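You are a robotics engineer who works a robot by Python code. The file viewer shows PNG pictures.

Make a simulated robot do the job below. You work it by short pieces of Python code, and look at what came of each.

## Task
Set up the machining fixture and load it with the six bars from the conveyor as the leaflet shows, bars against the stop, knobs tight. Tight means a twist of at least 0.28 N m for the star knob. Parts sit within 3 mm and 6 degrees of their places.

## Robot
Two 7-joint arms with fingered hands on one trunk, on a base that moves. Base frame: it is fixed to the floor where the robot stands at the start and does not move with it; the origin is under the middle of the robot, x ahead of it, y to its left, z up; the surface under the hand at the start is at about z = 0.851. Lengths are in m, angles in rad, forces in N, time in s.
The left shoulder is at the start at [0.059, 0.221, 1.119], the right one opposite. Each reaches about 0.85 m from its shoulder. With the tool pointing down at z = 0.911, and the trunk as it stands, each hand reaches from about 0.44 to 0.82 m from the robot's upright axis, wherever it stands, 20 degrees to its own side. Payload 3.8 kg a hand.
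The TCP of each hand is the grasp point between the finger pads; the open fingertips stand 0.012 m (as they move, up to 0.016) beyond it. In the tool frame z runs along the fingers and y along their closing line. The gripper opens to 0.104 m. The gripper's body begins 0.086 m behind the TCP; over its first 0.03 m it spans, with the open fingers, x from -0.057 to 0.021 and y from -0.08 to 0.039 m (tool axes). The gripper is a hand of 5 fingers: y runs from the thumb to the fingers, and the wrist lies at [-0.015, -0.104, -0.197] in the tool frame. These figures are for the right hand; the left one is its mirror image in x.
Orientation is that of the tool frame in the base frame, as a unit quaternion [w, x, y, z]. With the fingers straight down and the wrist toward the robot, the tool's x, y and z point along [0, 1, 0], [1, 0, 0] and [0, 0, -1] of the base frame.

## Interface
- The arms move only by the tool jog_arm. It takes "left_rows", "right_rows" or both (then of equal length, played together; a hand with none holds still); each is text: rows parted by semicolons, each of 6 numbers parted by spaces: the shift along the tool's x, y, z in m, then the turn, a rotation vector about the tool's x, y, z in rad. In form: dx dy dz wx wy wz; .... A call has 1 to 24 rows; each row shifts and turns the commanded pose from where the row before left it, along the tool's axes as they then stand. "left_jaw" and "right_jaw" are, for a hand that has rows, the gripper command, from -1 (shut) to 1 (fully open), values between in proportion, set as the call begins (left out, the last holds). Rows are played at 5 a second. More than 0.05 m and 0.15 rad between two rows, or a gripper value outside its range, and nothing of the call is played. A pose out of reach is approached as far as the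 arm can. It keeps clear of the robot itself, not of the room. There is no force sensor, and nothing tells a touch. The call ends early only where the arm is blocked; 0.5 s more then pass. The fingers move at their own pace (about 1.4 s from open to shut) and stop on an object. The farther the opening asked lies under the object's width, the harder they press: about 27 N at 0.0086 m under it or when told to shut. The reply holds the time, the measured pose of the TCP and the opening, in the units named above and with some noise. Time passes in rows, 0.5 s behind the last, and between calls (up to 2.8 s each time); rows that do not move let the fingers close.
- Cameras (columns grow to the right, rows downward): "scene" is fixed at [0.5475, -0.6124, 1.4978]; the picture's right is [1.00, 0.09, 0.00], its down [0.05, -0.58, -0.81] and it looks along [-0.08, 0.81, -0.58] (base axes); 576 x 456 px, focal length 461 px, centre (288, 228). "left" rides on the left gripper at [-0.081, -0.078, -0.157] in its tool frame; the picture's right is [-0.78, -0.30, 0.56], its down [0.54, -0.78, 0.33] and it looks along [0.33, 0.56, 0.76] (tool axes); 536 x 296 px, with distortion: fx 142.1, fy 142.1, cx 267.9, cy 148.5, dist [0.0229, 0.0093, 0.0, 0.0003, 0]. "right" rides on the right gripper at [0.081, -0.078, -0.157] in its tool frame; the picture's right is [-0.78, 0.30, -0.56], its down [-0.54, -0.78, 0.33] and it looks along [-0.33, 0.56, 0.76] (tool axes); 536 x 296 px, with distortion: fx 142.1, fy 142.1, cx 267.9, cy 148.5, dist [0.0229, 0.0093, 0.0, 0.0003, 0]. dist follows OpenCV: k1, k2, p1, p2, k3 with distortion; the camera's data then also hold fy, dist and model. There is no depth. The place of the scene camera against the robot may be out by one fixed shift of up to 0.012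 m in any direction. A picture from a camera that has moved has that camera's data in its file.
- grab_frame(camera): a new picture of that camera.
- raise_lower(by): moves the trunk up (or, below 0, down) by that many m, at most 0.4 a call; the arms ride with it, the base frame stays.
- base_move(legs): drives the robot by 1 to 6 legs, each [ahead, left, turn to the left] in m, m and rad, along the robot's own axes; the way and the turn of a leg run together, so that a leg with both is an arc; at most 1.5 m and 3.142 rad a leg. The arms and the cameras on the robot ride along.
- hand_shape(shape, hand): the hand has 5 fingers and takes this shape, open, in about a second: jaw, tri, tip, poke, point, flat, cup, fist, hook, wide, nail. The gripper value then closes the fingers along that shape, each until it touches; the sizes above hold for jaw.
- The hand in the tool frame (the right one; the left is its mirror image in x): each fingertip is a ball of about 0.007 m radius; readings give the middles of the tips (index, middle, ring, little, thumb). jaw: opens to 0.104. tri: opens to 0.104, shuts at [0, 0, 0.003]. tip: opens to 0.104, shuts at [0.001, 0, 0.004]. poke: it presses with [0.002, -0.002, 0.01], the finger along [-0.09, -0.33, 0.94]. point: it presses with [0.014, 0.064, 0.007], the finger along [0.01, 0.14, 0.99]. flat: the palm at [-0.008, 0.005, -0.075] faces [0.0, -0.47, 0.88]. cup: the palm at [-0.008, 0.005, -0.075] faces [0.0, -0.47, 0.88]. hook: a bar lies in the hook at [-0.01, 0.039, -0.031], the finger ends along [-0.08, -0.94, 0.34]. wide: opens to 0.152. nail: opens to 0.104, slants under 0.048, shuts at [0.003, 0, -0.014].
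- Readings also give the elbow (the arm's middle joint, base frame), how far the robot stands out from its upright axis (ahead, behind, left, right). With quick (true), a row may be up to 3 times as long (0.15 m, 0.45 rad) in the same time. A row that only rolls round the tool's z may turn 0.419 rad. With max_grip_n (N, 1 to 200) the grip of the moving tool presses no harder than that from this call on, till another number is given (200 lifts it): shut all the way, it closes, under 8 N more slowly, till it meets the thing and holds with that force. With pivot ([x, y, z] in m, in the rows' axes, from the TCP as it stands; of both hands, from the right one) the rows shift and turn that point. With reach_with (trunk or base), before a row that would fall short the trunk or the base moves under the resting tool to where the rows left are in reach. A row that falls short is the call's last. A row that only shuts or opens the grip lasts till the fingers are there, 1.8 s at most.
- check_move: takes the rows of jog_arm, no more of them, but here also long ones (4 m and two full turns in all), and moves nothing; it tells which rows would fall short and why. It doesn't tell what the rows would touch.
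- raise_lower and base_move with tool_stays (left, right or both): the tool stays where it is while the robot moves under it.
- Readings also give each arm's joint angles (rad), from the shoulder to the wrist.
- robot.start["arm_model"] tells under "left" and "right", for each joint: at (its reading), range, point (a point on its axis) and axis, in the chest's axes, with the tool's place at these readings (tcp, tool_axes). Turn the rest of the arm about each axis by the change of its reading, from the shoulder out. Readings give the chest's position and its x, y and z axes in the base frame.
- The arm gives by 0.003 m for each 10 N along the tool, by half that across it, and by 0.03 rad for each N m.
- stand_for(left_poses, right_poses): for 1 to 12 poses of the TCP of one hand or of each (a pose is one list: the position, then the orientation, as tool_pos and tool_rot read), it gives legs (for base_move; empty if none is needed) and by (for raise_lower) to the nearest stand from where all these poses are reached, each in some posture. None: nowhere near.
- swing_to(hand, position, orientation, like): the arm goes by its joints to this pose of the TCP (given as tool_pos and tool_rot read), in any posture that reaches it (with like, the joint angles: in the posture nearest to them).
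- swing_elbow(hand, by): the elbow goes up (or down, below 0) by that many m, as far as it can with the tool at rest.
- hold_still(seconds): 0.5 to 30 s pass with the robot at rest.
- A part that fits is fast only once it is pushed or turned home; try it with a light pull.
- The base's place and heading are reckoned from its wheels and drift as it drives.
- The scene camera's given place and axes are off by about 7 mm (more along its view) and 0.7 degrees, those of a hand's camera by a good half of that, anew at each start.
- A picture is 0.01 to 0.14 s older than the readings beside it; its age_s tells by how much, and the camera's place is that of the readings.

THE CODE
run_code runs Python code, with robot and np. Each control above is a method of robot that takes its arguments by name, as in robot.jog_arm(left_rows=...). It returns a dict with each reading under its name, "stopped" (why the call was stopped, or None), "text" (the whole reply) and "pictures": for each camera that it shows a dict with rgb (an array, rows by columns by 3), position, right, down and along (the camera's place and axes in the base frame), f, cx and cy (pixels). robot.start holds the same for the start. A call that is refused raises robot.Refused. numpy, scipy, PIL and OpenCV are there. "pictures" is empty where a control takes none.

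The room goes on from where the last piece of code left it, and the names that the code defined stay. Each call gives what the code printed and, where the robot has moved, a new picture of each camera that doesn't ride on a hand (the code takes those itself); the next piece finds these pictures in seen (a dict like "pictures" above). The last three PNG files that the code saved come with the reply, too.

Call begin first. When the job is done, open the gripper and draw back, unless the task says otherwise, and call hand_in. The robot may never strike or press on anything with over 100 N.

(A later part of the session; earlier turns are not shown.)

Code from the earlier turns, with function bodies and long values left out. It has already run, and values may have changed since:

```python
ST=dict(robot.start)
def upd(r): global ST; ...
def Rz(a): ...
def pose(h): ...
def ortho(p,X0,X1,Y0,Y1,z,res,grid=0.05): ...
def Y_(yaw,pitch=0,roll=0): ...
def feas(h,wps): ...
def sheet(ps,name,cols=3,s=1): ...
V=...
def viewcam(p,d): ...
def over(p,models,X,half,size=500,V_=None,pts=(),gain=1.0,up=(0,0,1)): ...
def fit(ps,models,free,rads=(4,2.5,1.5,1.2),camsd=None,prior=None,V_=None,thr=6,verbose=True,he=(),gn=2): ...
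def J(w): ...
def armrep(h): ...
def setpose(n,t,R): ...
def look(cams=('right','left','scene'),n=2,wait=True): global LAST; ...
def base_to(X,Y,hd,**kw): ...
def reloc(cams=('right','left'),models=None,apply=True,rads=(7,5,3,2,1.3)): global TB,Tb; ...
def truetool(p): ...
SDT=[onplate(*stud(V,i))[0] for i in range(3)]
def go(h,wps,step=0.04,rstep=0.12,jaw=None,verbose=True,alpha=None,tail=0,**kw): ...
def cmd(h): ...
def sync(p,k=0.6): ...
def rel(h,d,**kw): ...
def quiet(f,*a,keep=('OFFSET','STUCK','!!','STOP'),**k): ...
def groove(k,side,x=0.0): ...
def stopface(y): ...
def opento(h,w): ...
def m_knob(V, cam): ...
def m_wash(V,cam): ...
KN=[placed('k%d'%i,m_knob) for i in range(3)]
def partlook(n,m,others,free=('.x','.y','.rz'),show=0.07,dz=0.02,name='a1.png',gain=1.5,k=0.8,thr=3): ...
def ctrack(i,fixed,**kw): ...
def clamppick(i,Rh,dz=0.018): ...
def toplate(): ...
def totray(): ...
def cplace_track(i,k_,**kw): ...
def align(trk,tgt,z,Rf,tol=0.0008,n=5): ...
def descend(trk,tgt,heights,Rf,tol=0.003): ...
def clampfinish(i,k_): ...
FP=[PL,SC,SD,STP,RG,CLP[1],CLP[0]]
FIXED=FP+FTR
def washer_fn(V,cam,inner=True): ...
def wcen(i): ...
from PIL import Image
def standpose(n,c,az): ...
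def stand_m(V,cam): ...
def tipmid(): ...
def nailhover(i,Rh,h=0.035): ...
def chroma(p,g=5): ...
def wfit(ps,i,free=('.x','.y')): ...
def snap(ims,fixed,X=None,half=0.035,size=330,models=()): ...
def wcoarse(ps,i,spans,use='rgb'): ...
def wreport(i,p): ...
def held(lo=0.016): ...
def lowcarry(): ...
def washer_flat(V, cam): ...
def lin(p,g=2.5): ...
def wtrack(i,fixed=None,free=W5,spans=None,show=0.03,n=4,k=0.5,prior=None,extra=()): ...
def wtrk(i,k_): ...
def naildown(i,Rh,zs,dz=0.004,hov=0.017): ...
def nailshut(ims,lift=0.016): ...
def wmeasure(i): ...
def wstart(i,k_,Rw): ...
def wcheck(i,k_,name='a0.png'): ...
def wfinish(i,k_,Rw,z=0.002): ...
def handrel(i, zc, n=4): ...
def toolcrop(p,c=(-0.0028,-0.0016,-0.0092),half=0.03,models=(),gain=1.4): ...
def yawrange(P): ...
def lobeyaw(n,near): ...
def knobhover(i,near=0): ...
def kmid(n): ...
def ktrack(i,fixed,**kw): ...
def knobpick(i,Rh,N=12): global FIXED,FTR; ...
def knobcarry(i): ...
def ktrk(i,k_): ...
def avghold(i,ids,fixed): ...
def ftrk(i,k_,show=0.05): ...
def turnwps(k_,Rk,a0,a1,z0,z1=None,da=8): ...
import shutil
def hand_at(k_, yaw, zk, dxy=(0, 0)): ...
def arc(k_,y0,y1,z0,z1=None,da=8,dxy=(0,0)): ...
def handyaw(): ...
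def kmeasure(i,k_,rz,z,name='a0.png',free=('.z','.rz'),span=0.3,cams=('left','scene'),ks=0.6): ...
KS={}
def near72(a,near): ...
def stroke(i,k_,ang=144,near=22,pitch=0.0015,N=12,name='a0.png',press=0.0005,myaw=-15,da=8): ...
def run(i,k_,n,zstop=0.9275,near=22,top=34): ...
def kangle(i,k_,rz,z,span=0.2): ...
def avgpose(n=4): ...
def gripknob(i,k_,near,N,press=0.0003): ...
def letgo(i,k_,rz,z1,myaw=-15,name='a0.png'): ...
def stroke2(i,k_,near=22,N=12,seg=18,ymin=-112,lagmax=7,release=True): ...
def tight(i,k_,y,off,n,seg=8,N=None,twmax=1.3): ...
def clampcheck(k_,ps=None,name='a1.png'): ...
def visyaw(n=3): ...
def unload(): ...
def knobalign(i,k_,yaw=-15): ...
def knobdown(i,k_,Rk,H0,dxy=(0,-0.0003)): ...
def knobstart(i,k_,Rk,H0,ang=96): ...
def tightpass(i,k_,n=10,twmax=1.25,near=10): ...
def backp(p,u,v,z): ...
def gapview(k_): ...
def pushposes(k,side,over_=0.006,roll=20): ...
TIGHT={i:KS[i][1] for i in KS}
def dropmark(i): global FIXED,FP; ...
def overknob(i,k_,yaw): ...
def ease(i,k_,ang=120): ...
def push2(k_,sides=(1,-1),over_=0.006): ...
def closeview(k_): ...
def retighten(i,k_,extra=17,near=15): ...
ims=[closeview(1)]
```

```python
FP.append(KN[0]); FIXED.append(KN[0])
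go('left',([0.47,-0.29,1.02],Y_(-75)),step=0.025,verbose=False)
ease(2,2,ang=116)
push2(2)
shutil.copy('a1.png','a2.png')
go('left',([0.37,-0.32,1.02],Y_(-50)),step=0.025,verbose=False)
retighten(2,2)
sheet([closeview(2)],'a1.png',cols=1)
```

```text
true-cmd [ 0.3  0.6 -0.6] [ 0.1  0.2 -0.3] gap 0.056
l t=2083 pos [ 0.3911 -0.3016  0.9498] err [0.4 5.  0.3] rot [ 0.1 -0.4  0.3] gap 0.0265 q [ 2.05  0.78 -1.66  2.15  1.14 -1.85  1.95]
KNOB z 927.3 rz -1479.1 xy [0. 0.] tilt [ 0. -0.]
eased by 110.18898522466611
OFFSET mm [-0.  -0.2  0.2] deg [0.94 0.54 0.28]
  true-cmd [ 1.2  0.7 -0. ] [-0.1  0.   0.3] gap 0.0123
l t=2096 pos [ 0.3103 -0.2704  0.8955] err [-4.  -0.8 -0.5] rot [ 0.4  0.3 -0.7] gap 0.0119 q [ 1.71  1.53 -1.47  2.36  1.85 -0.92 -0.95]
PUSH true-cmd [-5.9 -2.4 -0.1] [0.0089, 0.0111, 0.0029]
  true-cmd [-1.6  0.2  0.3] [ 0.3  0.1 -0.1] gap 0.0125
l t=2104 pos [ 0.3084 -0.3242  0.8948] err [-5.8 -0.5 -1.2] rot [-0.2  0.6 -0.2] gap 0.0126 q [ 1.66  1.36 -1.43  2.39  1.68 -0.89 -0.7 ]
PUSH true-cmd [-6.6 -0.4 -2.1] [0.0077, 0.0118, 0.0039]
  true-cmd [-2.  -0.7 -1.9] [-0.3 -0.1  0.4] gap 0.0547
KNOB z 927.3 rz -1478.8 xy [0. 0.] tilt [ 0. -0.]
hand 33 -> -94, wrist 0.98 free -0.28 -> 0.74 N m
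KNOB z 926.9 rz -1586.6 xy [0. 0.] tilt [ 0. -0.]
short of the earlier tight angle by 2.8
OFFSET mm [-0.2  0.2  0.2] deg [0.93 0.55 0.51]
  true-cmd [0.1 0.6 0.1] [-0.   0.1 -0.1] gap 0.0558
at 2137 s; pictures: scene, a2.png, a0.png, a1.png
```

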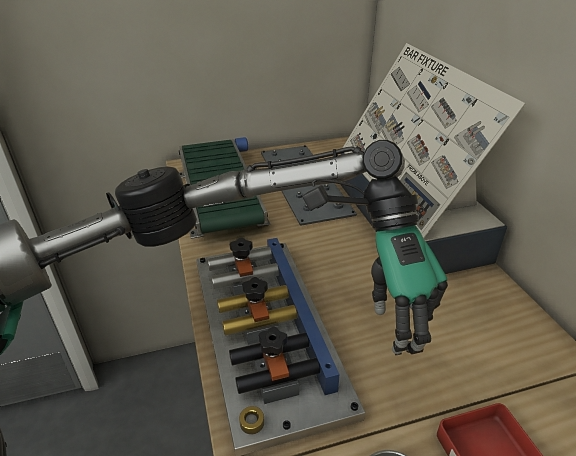

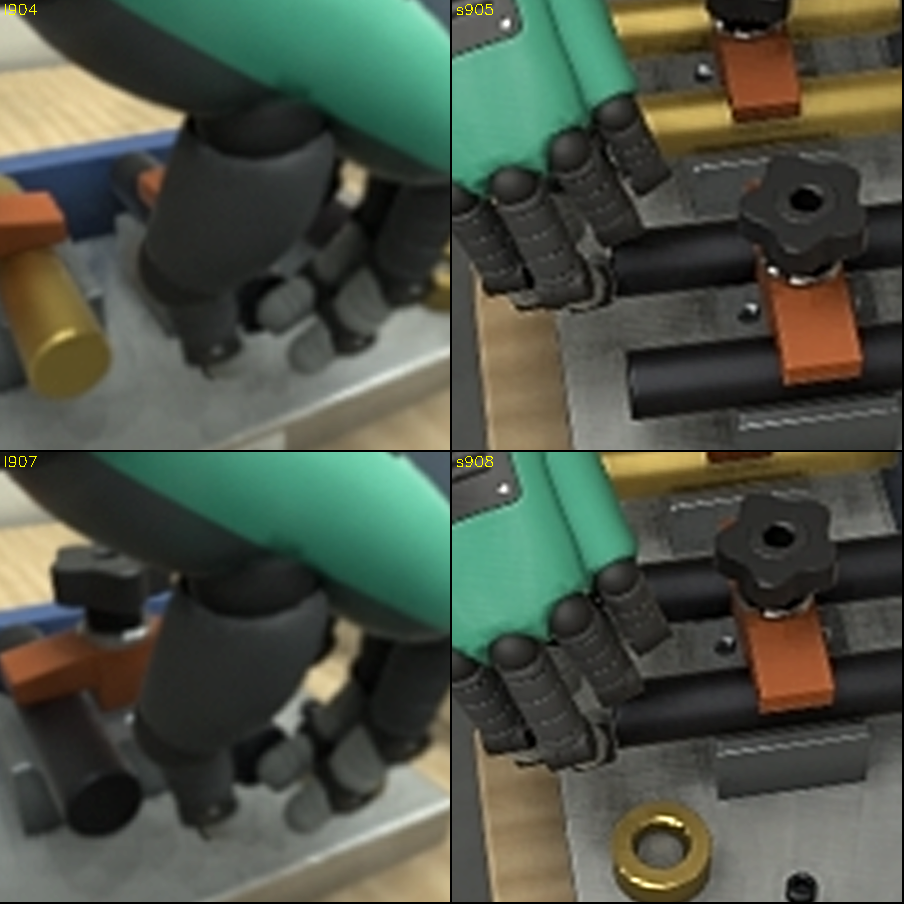

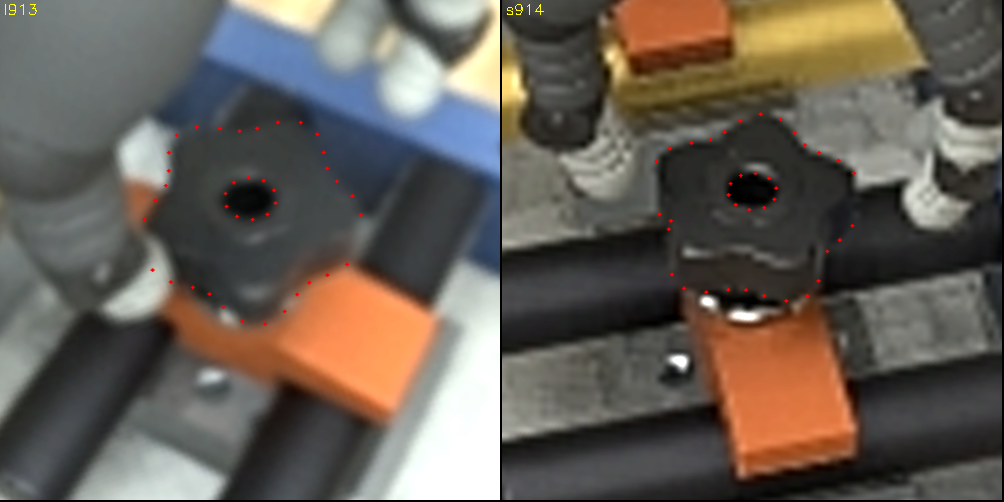

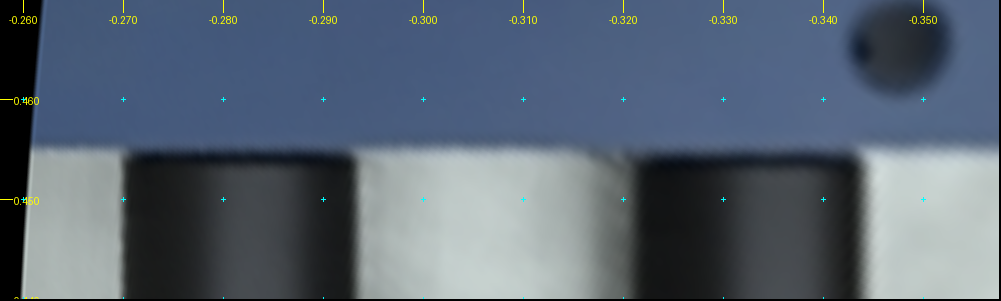

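```python
FP.append(KN[2]); FIXED.append(KN[2])
go('left',([0.47,-0.30,1.03],Y_(-50)),step=0.025,verbose=False)
base_to(-0.10,-0.32,0); quiet(reloc,('left',),FP,keep=('reloc',))
ease(1,0,ang=120)
push2(0)
shutil.copy('a1.png','a2.png')
go('left',([0.37,-0.08,1.02],Y_(-50)),step=0.025,verbose=False)
retighten(1,0)
FP.append(KN[1]); FIXED.append(KN[1])
sheet([closeview(0),closeview(1)],'a1.png',cols=1)
```

```text
base [-0.1001 -0.3185 -0.0209] t 2141.8
reloc [1.1 0.5 0. ] 0.09
  true-cmd [0.7 1.8 1.1] [ 0.  -0.2 -0. ] gap 0.0558
l t=2155 pos [ 0.3879 -0.0642  0.9489] err [-3.3  1.9  0.1] rot [ 0.1 -0.1  0.2] gap 0.0272 q [ 1.92  1.02 -1.53  2.15  1.06 -1.95  1.9 ]
KNOB z 926.6 rz -1536.1 xy [0. 0.] tilt [ 0. -0.]
eased by 114.91699076316809
OFFSET mm [ 0.7  0.2 -0.4] deg [-0.22 -0.56 -0.48]
  true-cmd [-0.3  0.1  0.1] [-0.1  0.2  0.3] gap 0.0096
l t=2168 pos [ 0.3102 -0.0289  0.8949] err [-4.6  0.8 -1.1] rot [-0.2  0.6 -0.4] gap 0.0096 q [ 1.79  1.73 -1.54  2.19  2.1  -1.06 -1.36]
PUSH true-cmd [-3.2 -0.1 -0.8] [0.0077, 0.0124, 0.005]
  true-cmd [0.8 0.1 0.1] [-0.3  0.1 -0.1] gap 0.009
l t=2176 pos [ 0.3109 -0.0848  0.8953] err [-3.9 -1.2 -0.7] rot [ 0.4  0.3 -0.2] gap 0.0095 q [ 1.68  1.64 -1.43  2.3   1.98 -0.97 -1.15]
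PUSH true-cmd [-4.5 -0.5 -0.5] [0.0084, 0.0118, 0.0031]
  true-cmd [-2.9 -1.3  0.7] [ 0.3 -0.  -0.2] gap 0.0537
KNOB z 926.6 rz -1535.8 xy [0. 0.] tilt [ 0. -0.]
hand 48 -> -84, wrist 0.90 free -0.05 -> 0.55 N m
KNOB z 926.4 rz -1652.4 xy [0. 0.] tilt [0. 0.]
short of the earlier tight angle by -1.3
OFFSET mm [ 0.4  0.1 -0.4] deg [-0.22 -0.57  0.2 ]
  true-cmd [-0.6 -0.8  0. ] [0.3 0.1 0.1] gap 0.0563
  true-cmd [ 1.  -0.5  1. ] [ 0.1 -0.2 -0.1] gap 0.0563
at 2214 s; pictures: scene, a2.png, a0.png, a1.png
```

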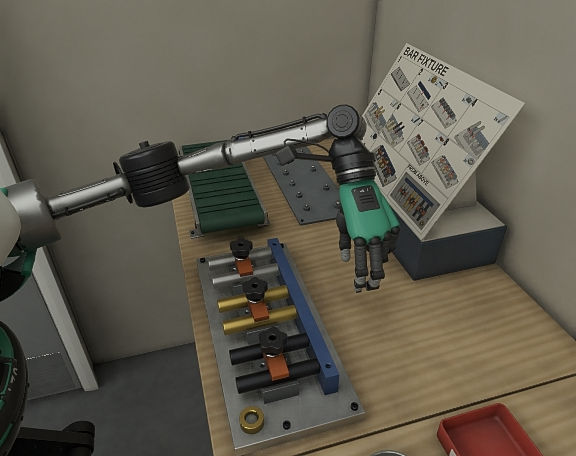

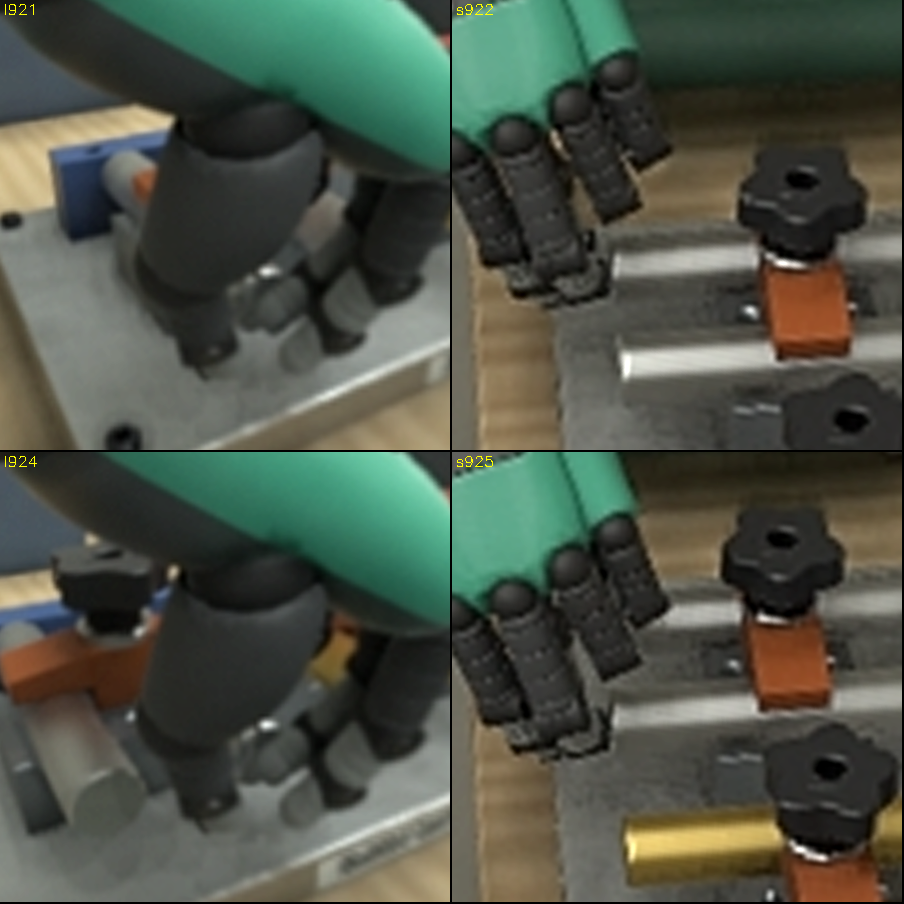

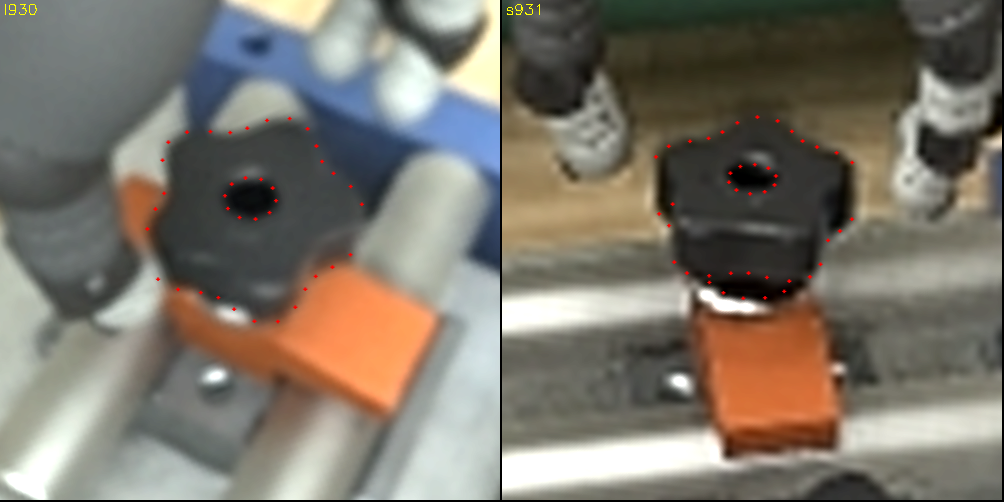

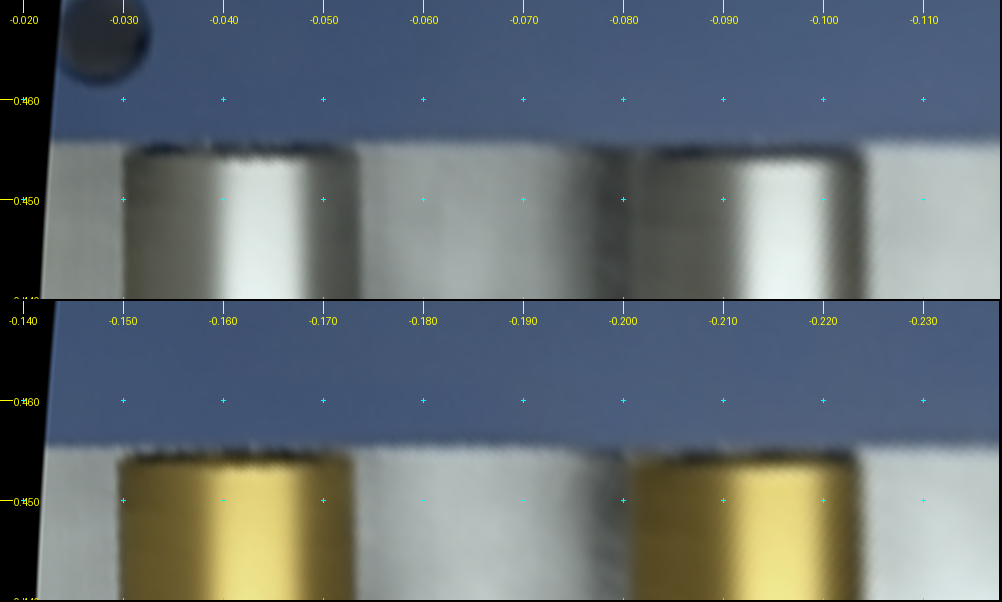

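```python
def hy_(): R=pose('left')[1]; return np.degrees(np.arctan2(R[1,1],R[0,1]))
def testtwist(i,k_):
    dropmark(i); z,rz=KS[i]; overknob(i,k_,-15); KS[i]=quiet(kmeasure,i,k_,rz,z,name=None,keep=('KNOB',)); z,rz=KS[i]
    y0=gripknob(i,k_,5,27)
    go('left',arc(k_,y0,y0-21,z-0.0003,da=4),step=0.02,rstep=0.145,alpha=0,verbose=False); a1=avgpose(1)[1]; v1=visyaw(1)
    upd(robot.jog_arm(left_rows='0 0 0 0 0 0',left_jaw=J(0.056))); a2=avgpose(2)[1]; v2=visyaw(2)
    letgo(i,k_,rz-3,z); print('knob',i,'moved %.1f deg under %.2f / %.2f N m'%(rz-KS[i][1],np.radians(a1-a2)/0.03,np.radians(v1-v2)/0.03)); clampcheck(k_,name=None)
    FP.append(KN[i]); FIXED.append(KN[i])
go('left',([0.47,-0.2,1.02],Y_(-50)),step=0.025,verbose=False)
testtwist(0,1); testtwist(1,0)
sheet([closeview(0),closeview(1)],'a1.png',cols=1)
```

```text
true-cmd [-1.6  0.1 -2.5] [0.3 0.2 0.1] gap 0.0563
KNOB z 926.7 rz -1507.5 xy [0. 0.] tilt [ 0. -0.]
KNOB z 926.7 rz -1508.3 xy [0. 0.] tilt [ 0. -0.]
knob 0 moved 0.8 deg under 0.57 / 0.65 N m
OFFSET mm [ 0.2  0.7 -0.4] deg [0.33 0.38 1.26]
  true-cmd [ 0.8  0.6 -0. ] [-0.1  0.3  0.2] gap 0.0565
KNOB z 926.3 rz -1652.3 xy [0. 0.] tilt [0. 0.]
KNOB z 926.2 rz -1652.9 xy [0. 0.] tilt [0. 0.]
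knob 1 moved 0.6 deg under 0.62 / 0.74 N m
OFFSET mm [ 0.3  0.1 -0.4] deg [-0.22 -0.56  0.08]
  true-cmd [-0.4  0.9  1.5] [-0.1  0.  -0. ] gap 0.0554
  true-cmd [1.8 0.6 0.2] [0.1 0.  0. ] gap 0.0554
at 2261 s; pictures: scene, a0.png, a1.png
```

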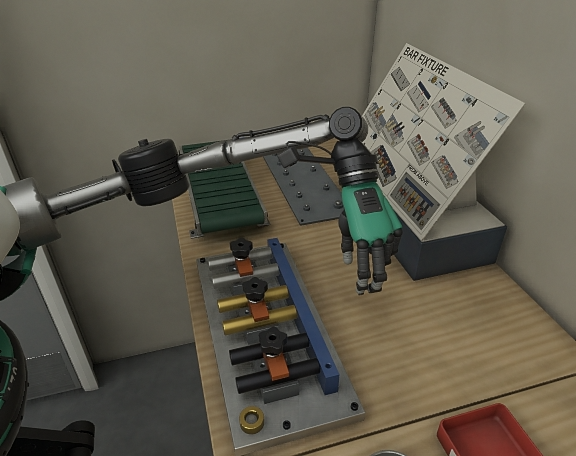

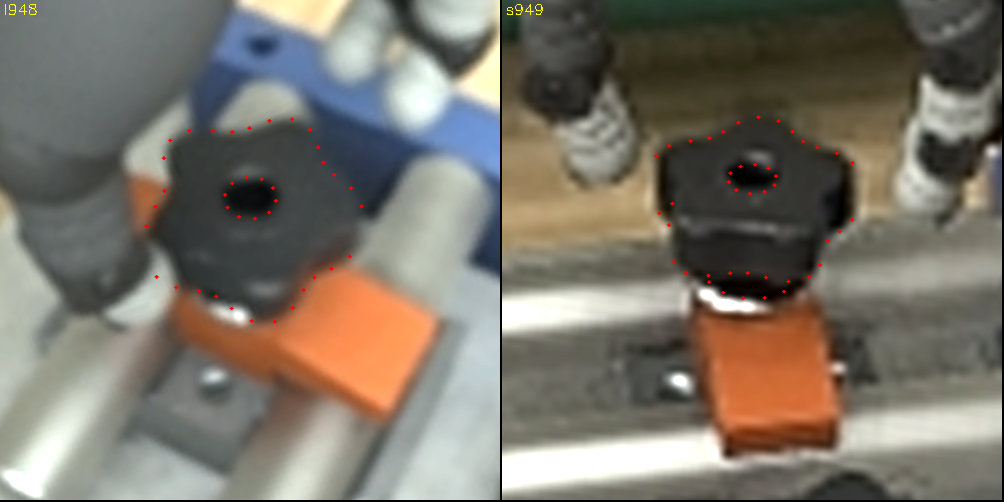

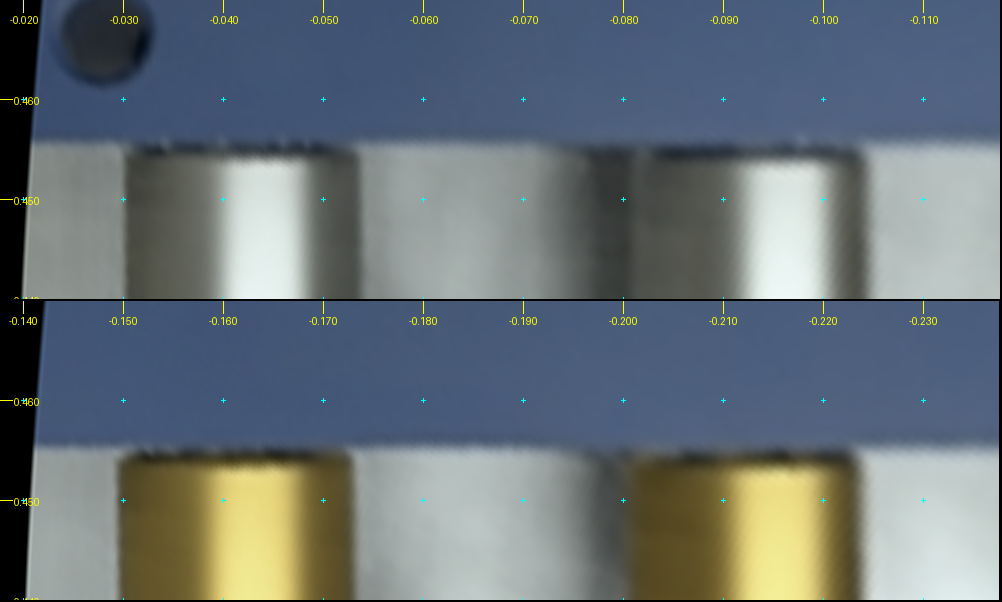

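```python
wps=[([0.48,-0.2,1.06],Y_(-45)),([0.40,-0.06,1.12],Y_(0)),([0.30,0.04,1.13],Y_(0))]
assert feas('left',wps)
go('left',wps,step=0.03,jaw=1.0,max_grip_n=200); upd(robot.hold_still(seconds=3)); armrep('left')
print(ST['left_finger_gap'],ST['right_finger_gap'],pose('right')[0])
p=look(('scene',),n=6)[0]; p['d']=np.zeros(6)
for i,k_ in((0,1),(1,0),(2,2)): setpose('k%d'%i,np.r_[SDT[k_][:2],KS[i][0]],Rz(KS[i][1]))
fit([p],FP,['k0.rz','k1.rz','k2.rz','c0.rz','c1.rz','c2.rz','rg.x','rg.y','st.x','st.rz'],rads=(2,1.5,1.2),camsd=(1e-5,1e-5),thr=3); print([(KS[i][1]+180)%360-180 for i in range(3)])
im=np.clip(p['rgb']*1.25,0,255).astype(np.uint8)
a=Image.fromarray(im[225:456,180:390]).resize((210*4,231*4),Image.BICUBIC); b=Image.fromarray(im[35:245,335:530]).resize((int(195*4.4),231*4),Image.BICUBIC)
S_=Image.new('RGB',(a.width+b.width,a.height)); S_.paste(a,(0,0)); S_.paste(b,(a.width,0)); S_.save('a0.png')
```

```text
l t=2265 pos [0.2969 0.0442 1.1318] err [-3.1  4.2  1.8] rot [-0.2 -0.1 -0. ] gap 0.0974 q [ 2.31  1.57 -1.25  2.08  1.67 -1.74  0.52]
  l elbow [-0.008  0.194  1.105] wrist [0.193 0.06  1.329]
0.0974 0.0987 [ 0.2192 -0.8968  1.0494]
edges 625 med px 0.15 inl 0.81 | k0.rz=-68.6(1.3) k1.rz=147.0(1.6) k2.rz=-147.2(1.2) c0.rz=0.9(0.3) c1.rz=0.3(0.2) c2.rz=-0.3(0.3) rg.x=335.9(0.1) rg.y=-380.3(0.1) st.x=466.3(0.1) st.rz=-0.2(0.0)
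[np.float64(-68.31837335099681), np.float64(147.07524163133667), np.float64(-146.5582644007593)]
at 2271 s; pictures: scene, a0.png
```

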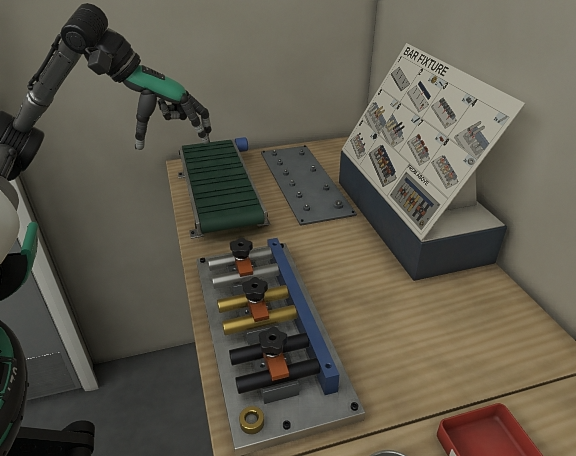

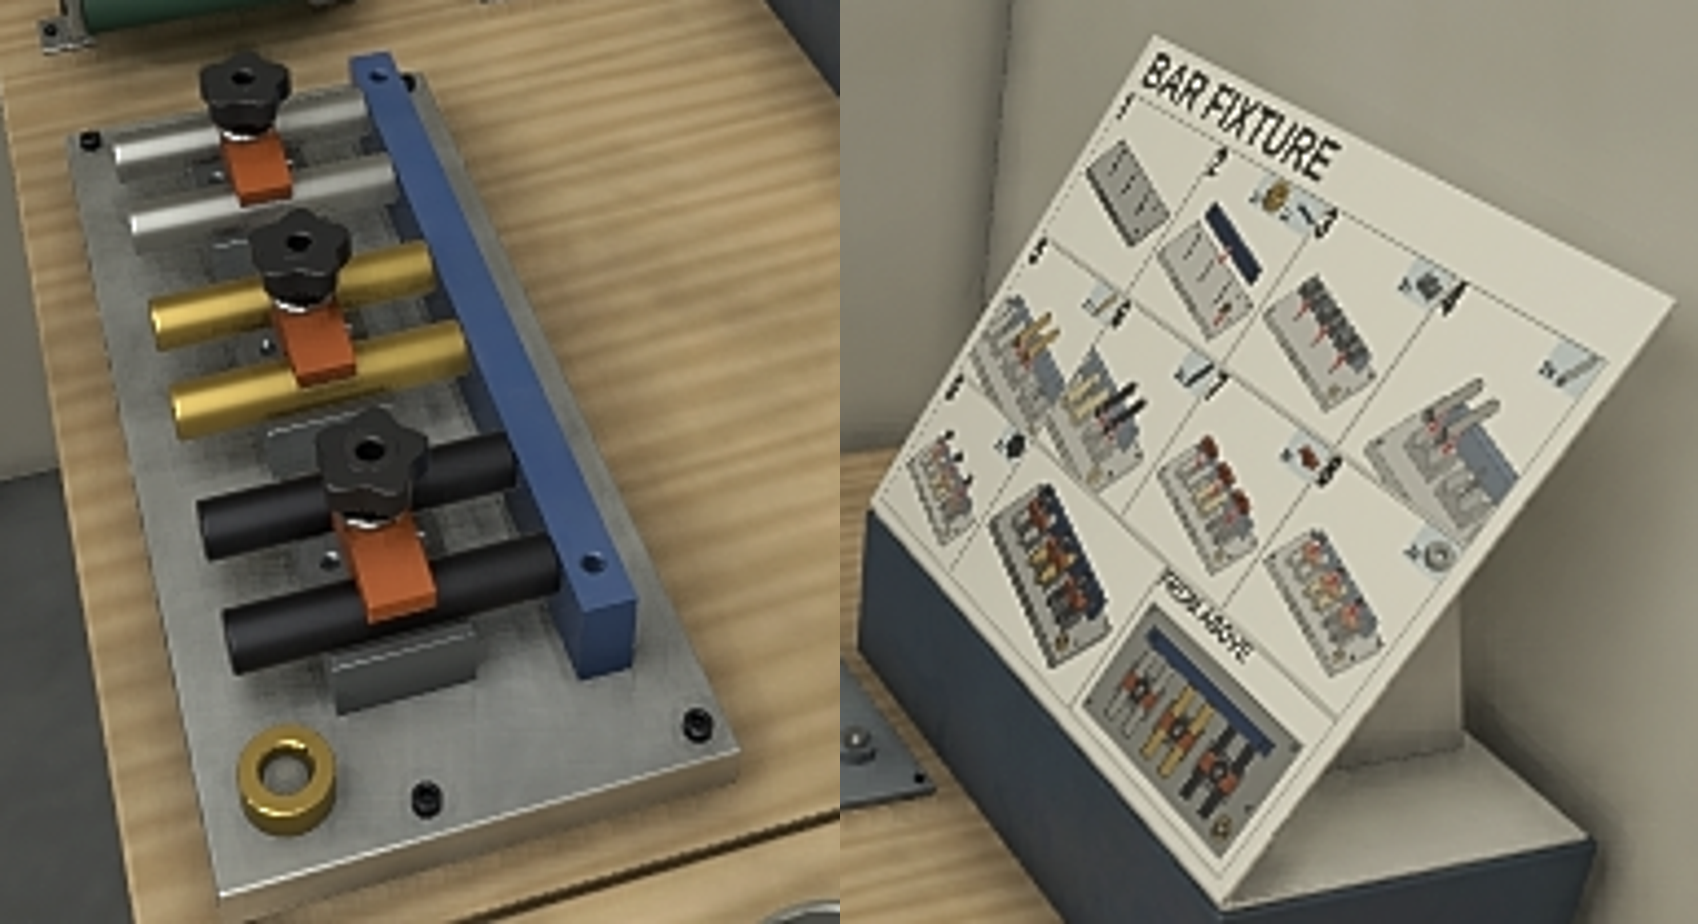

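Request:
hand_in()

```text
Handed in.
```

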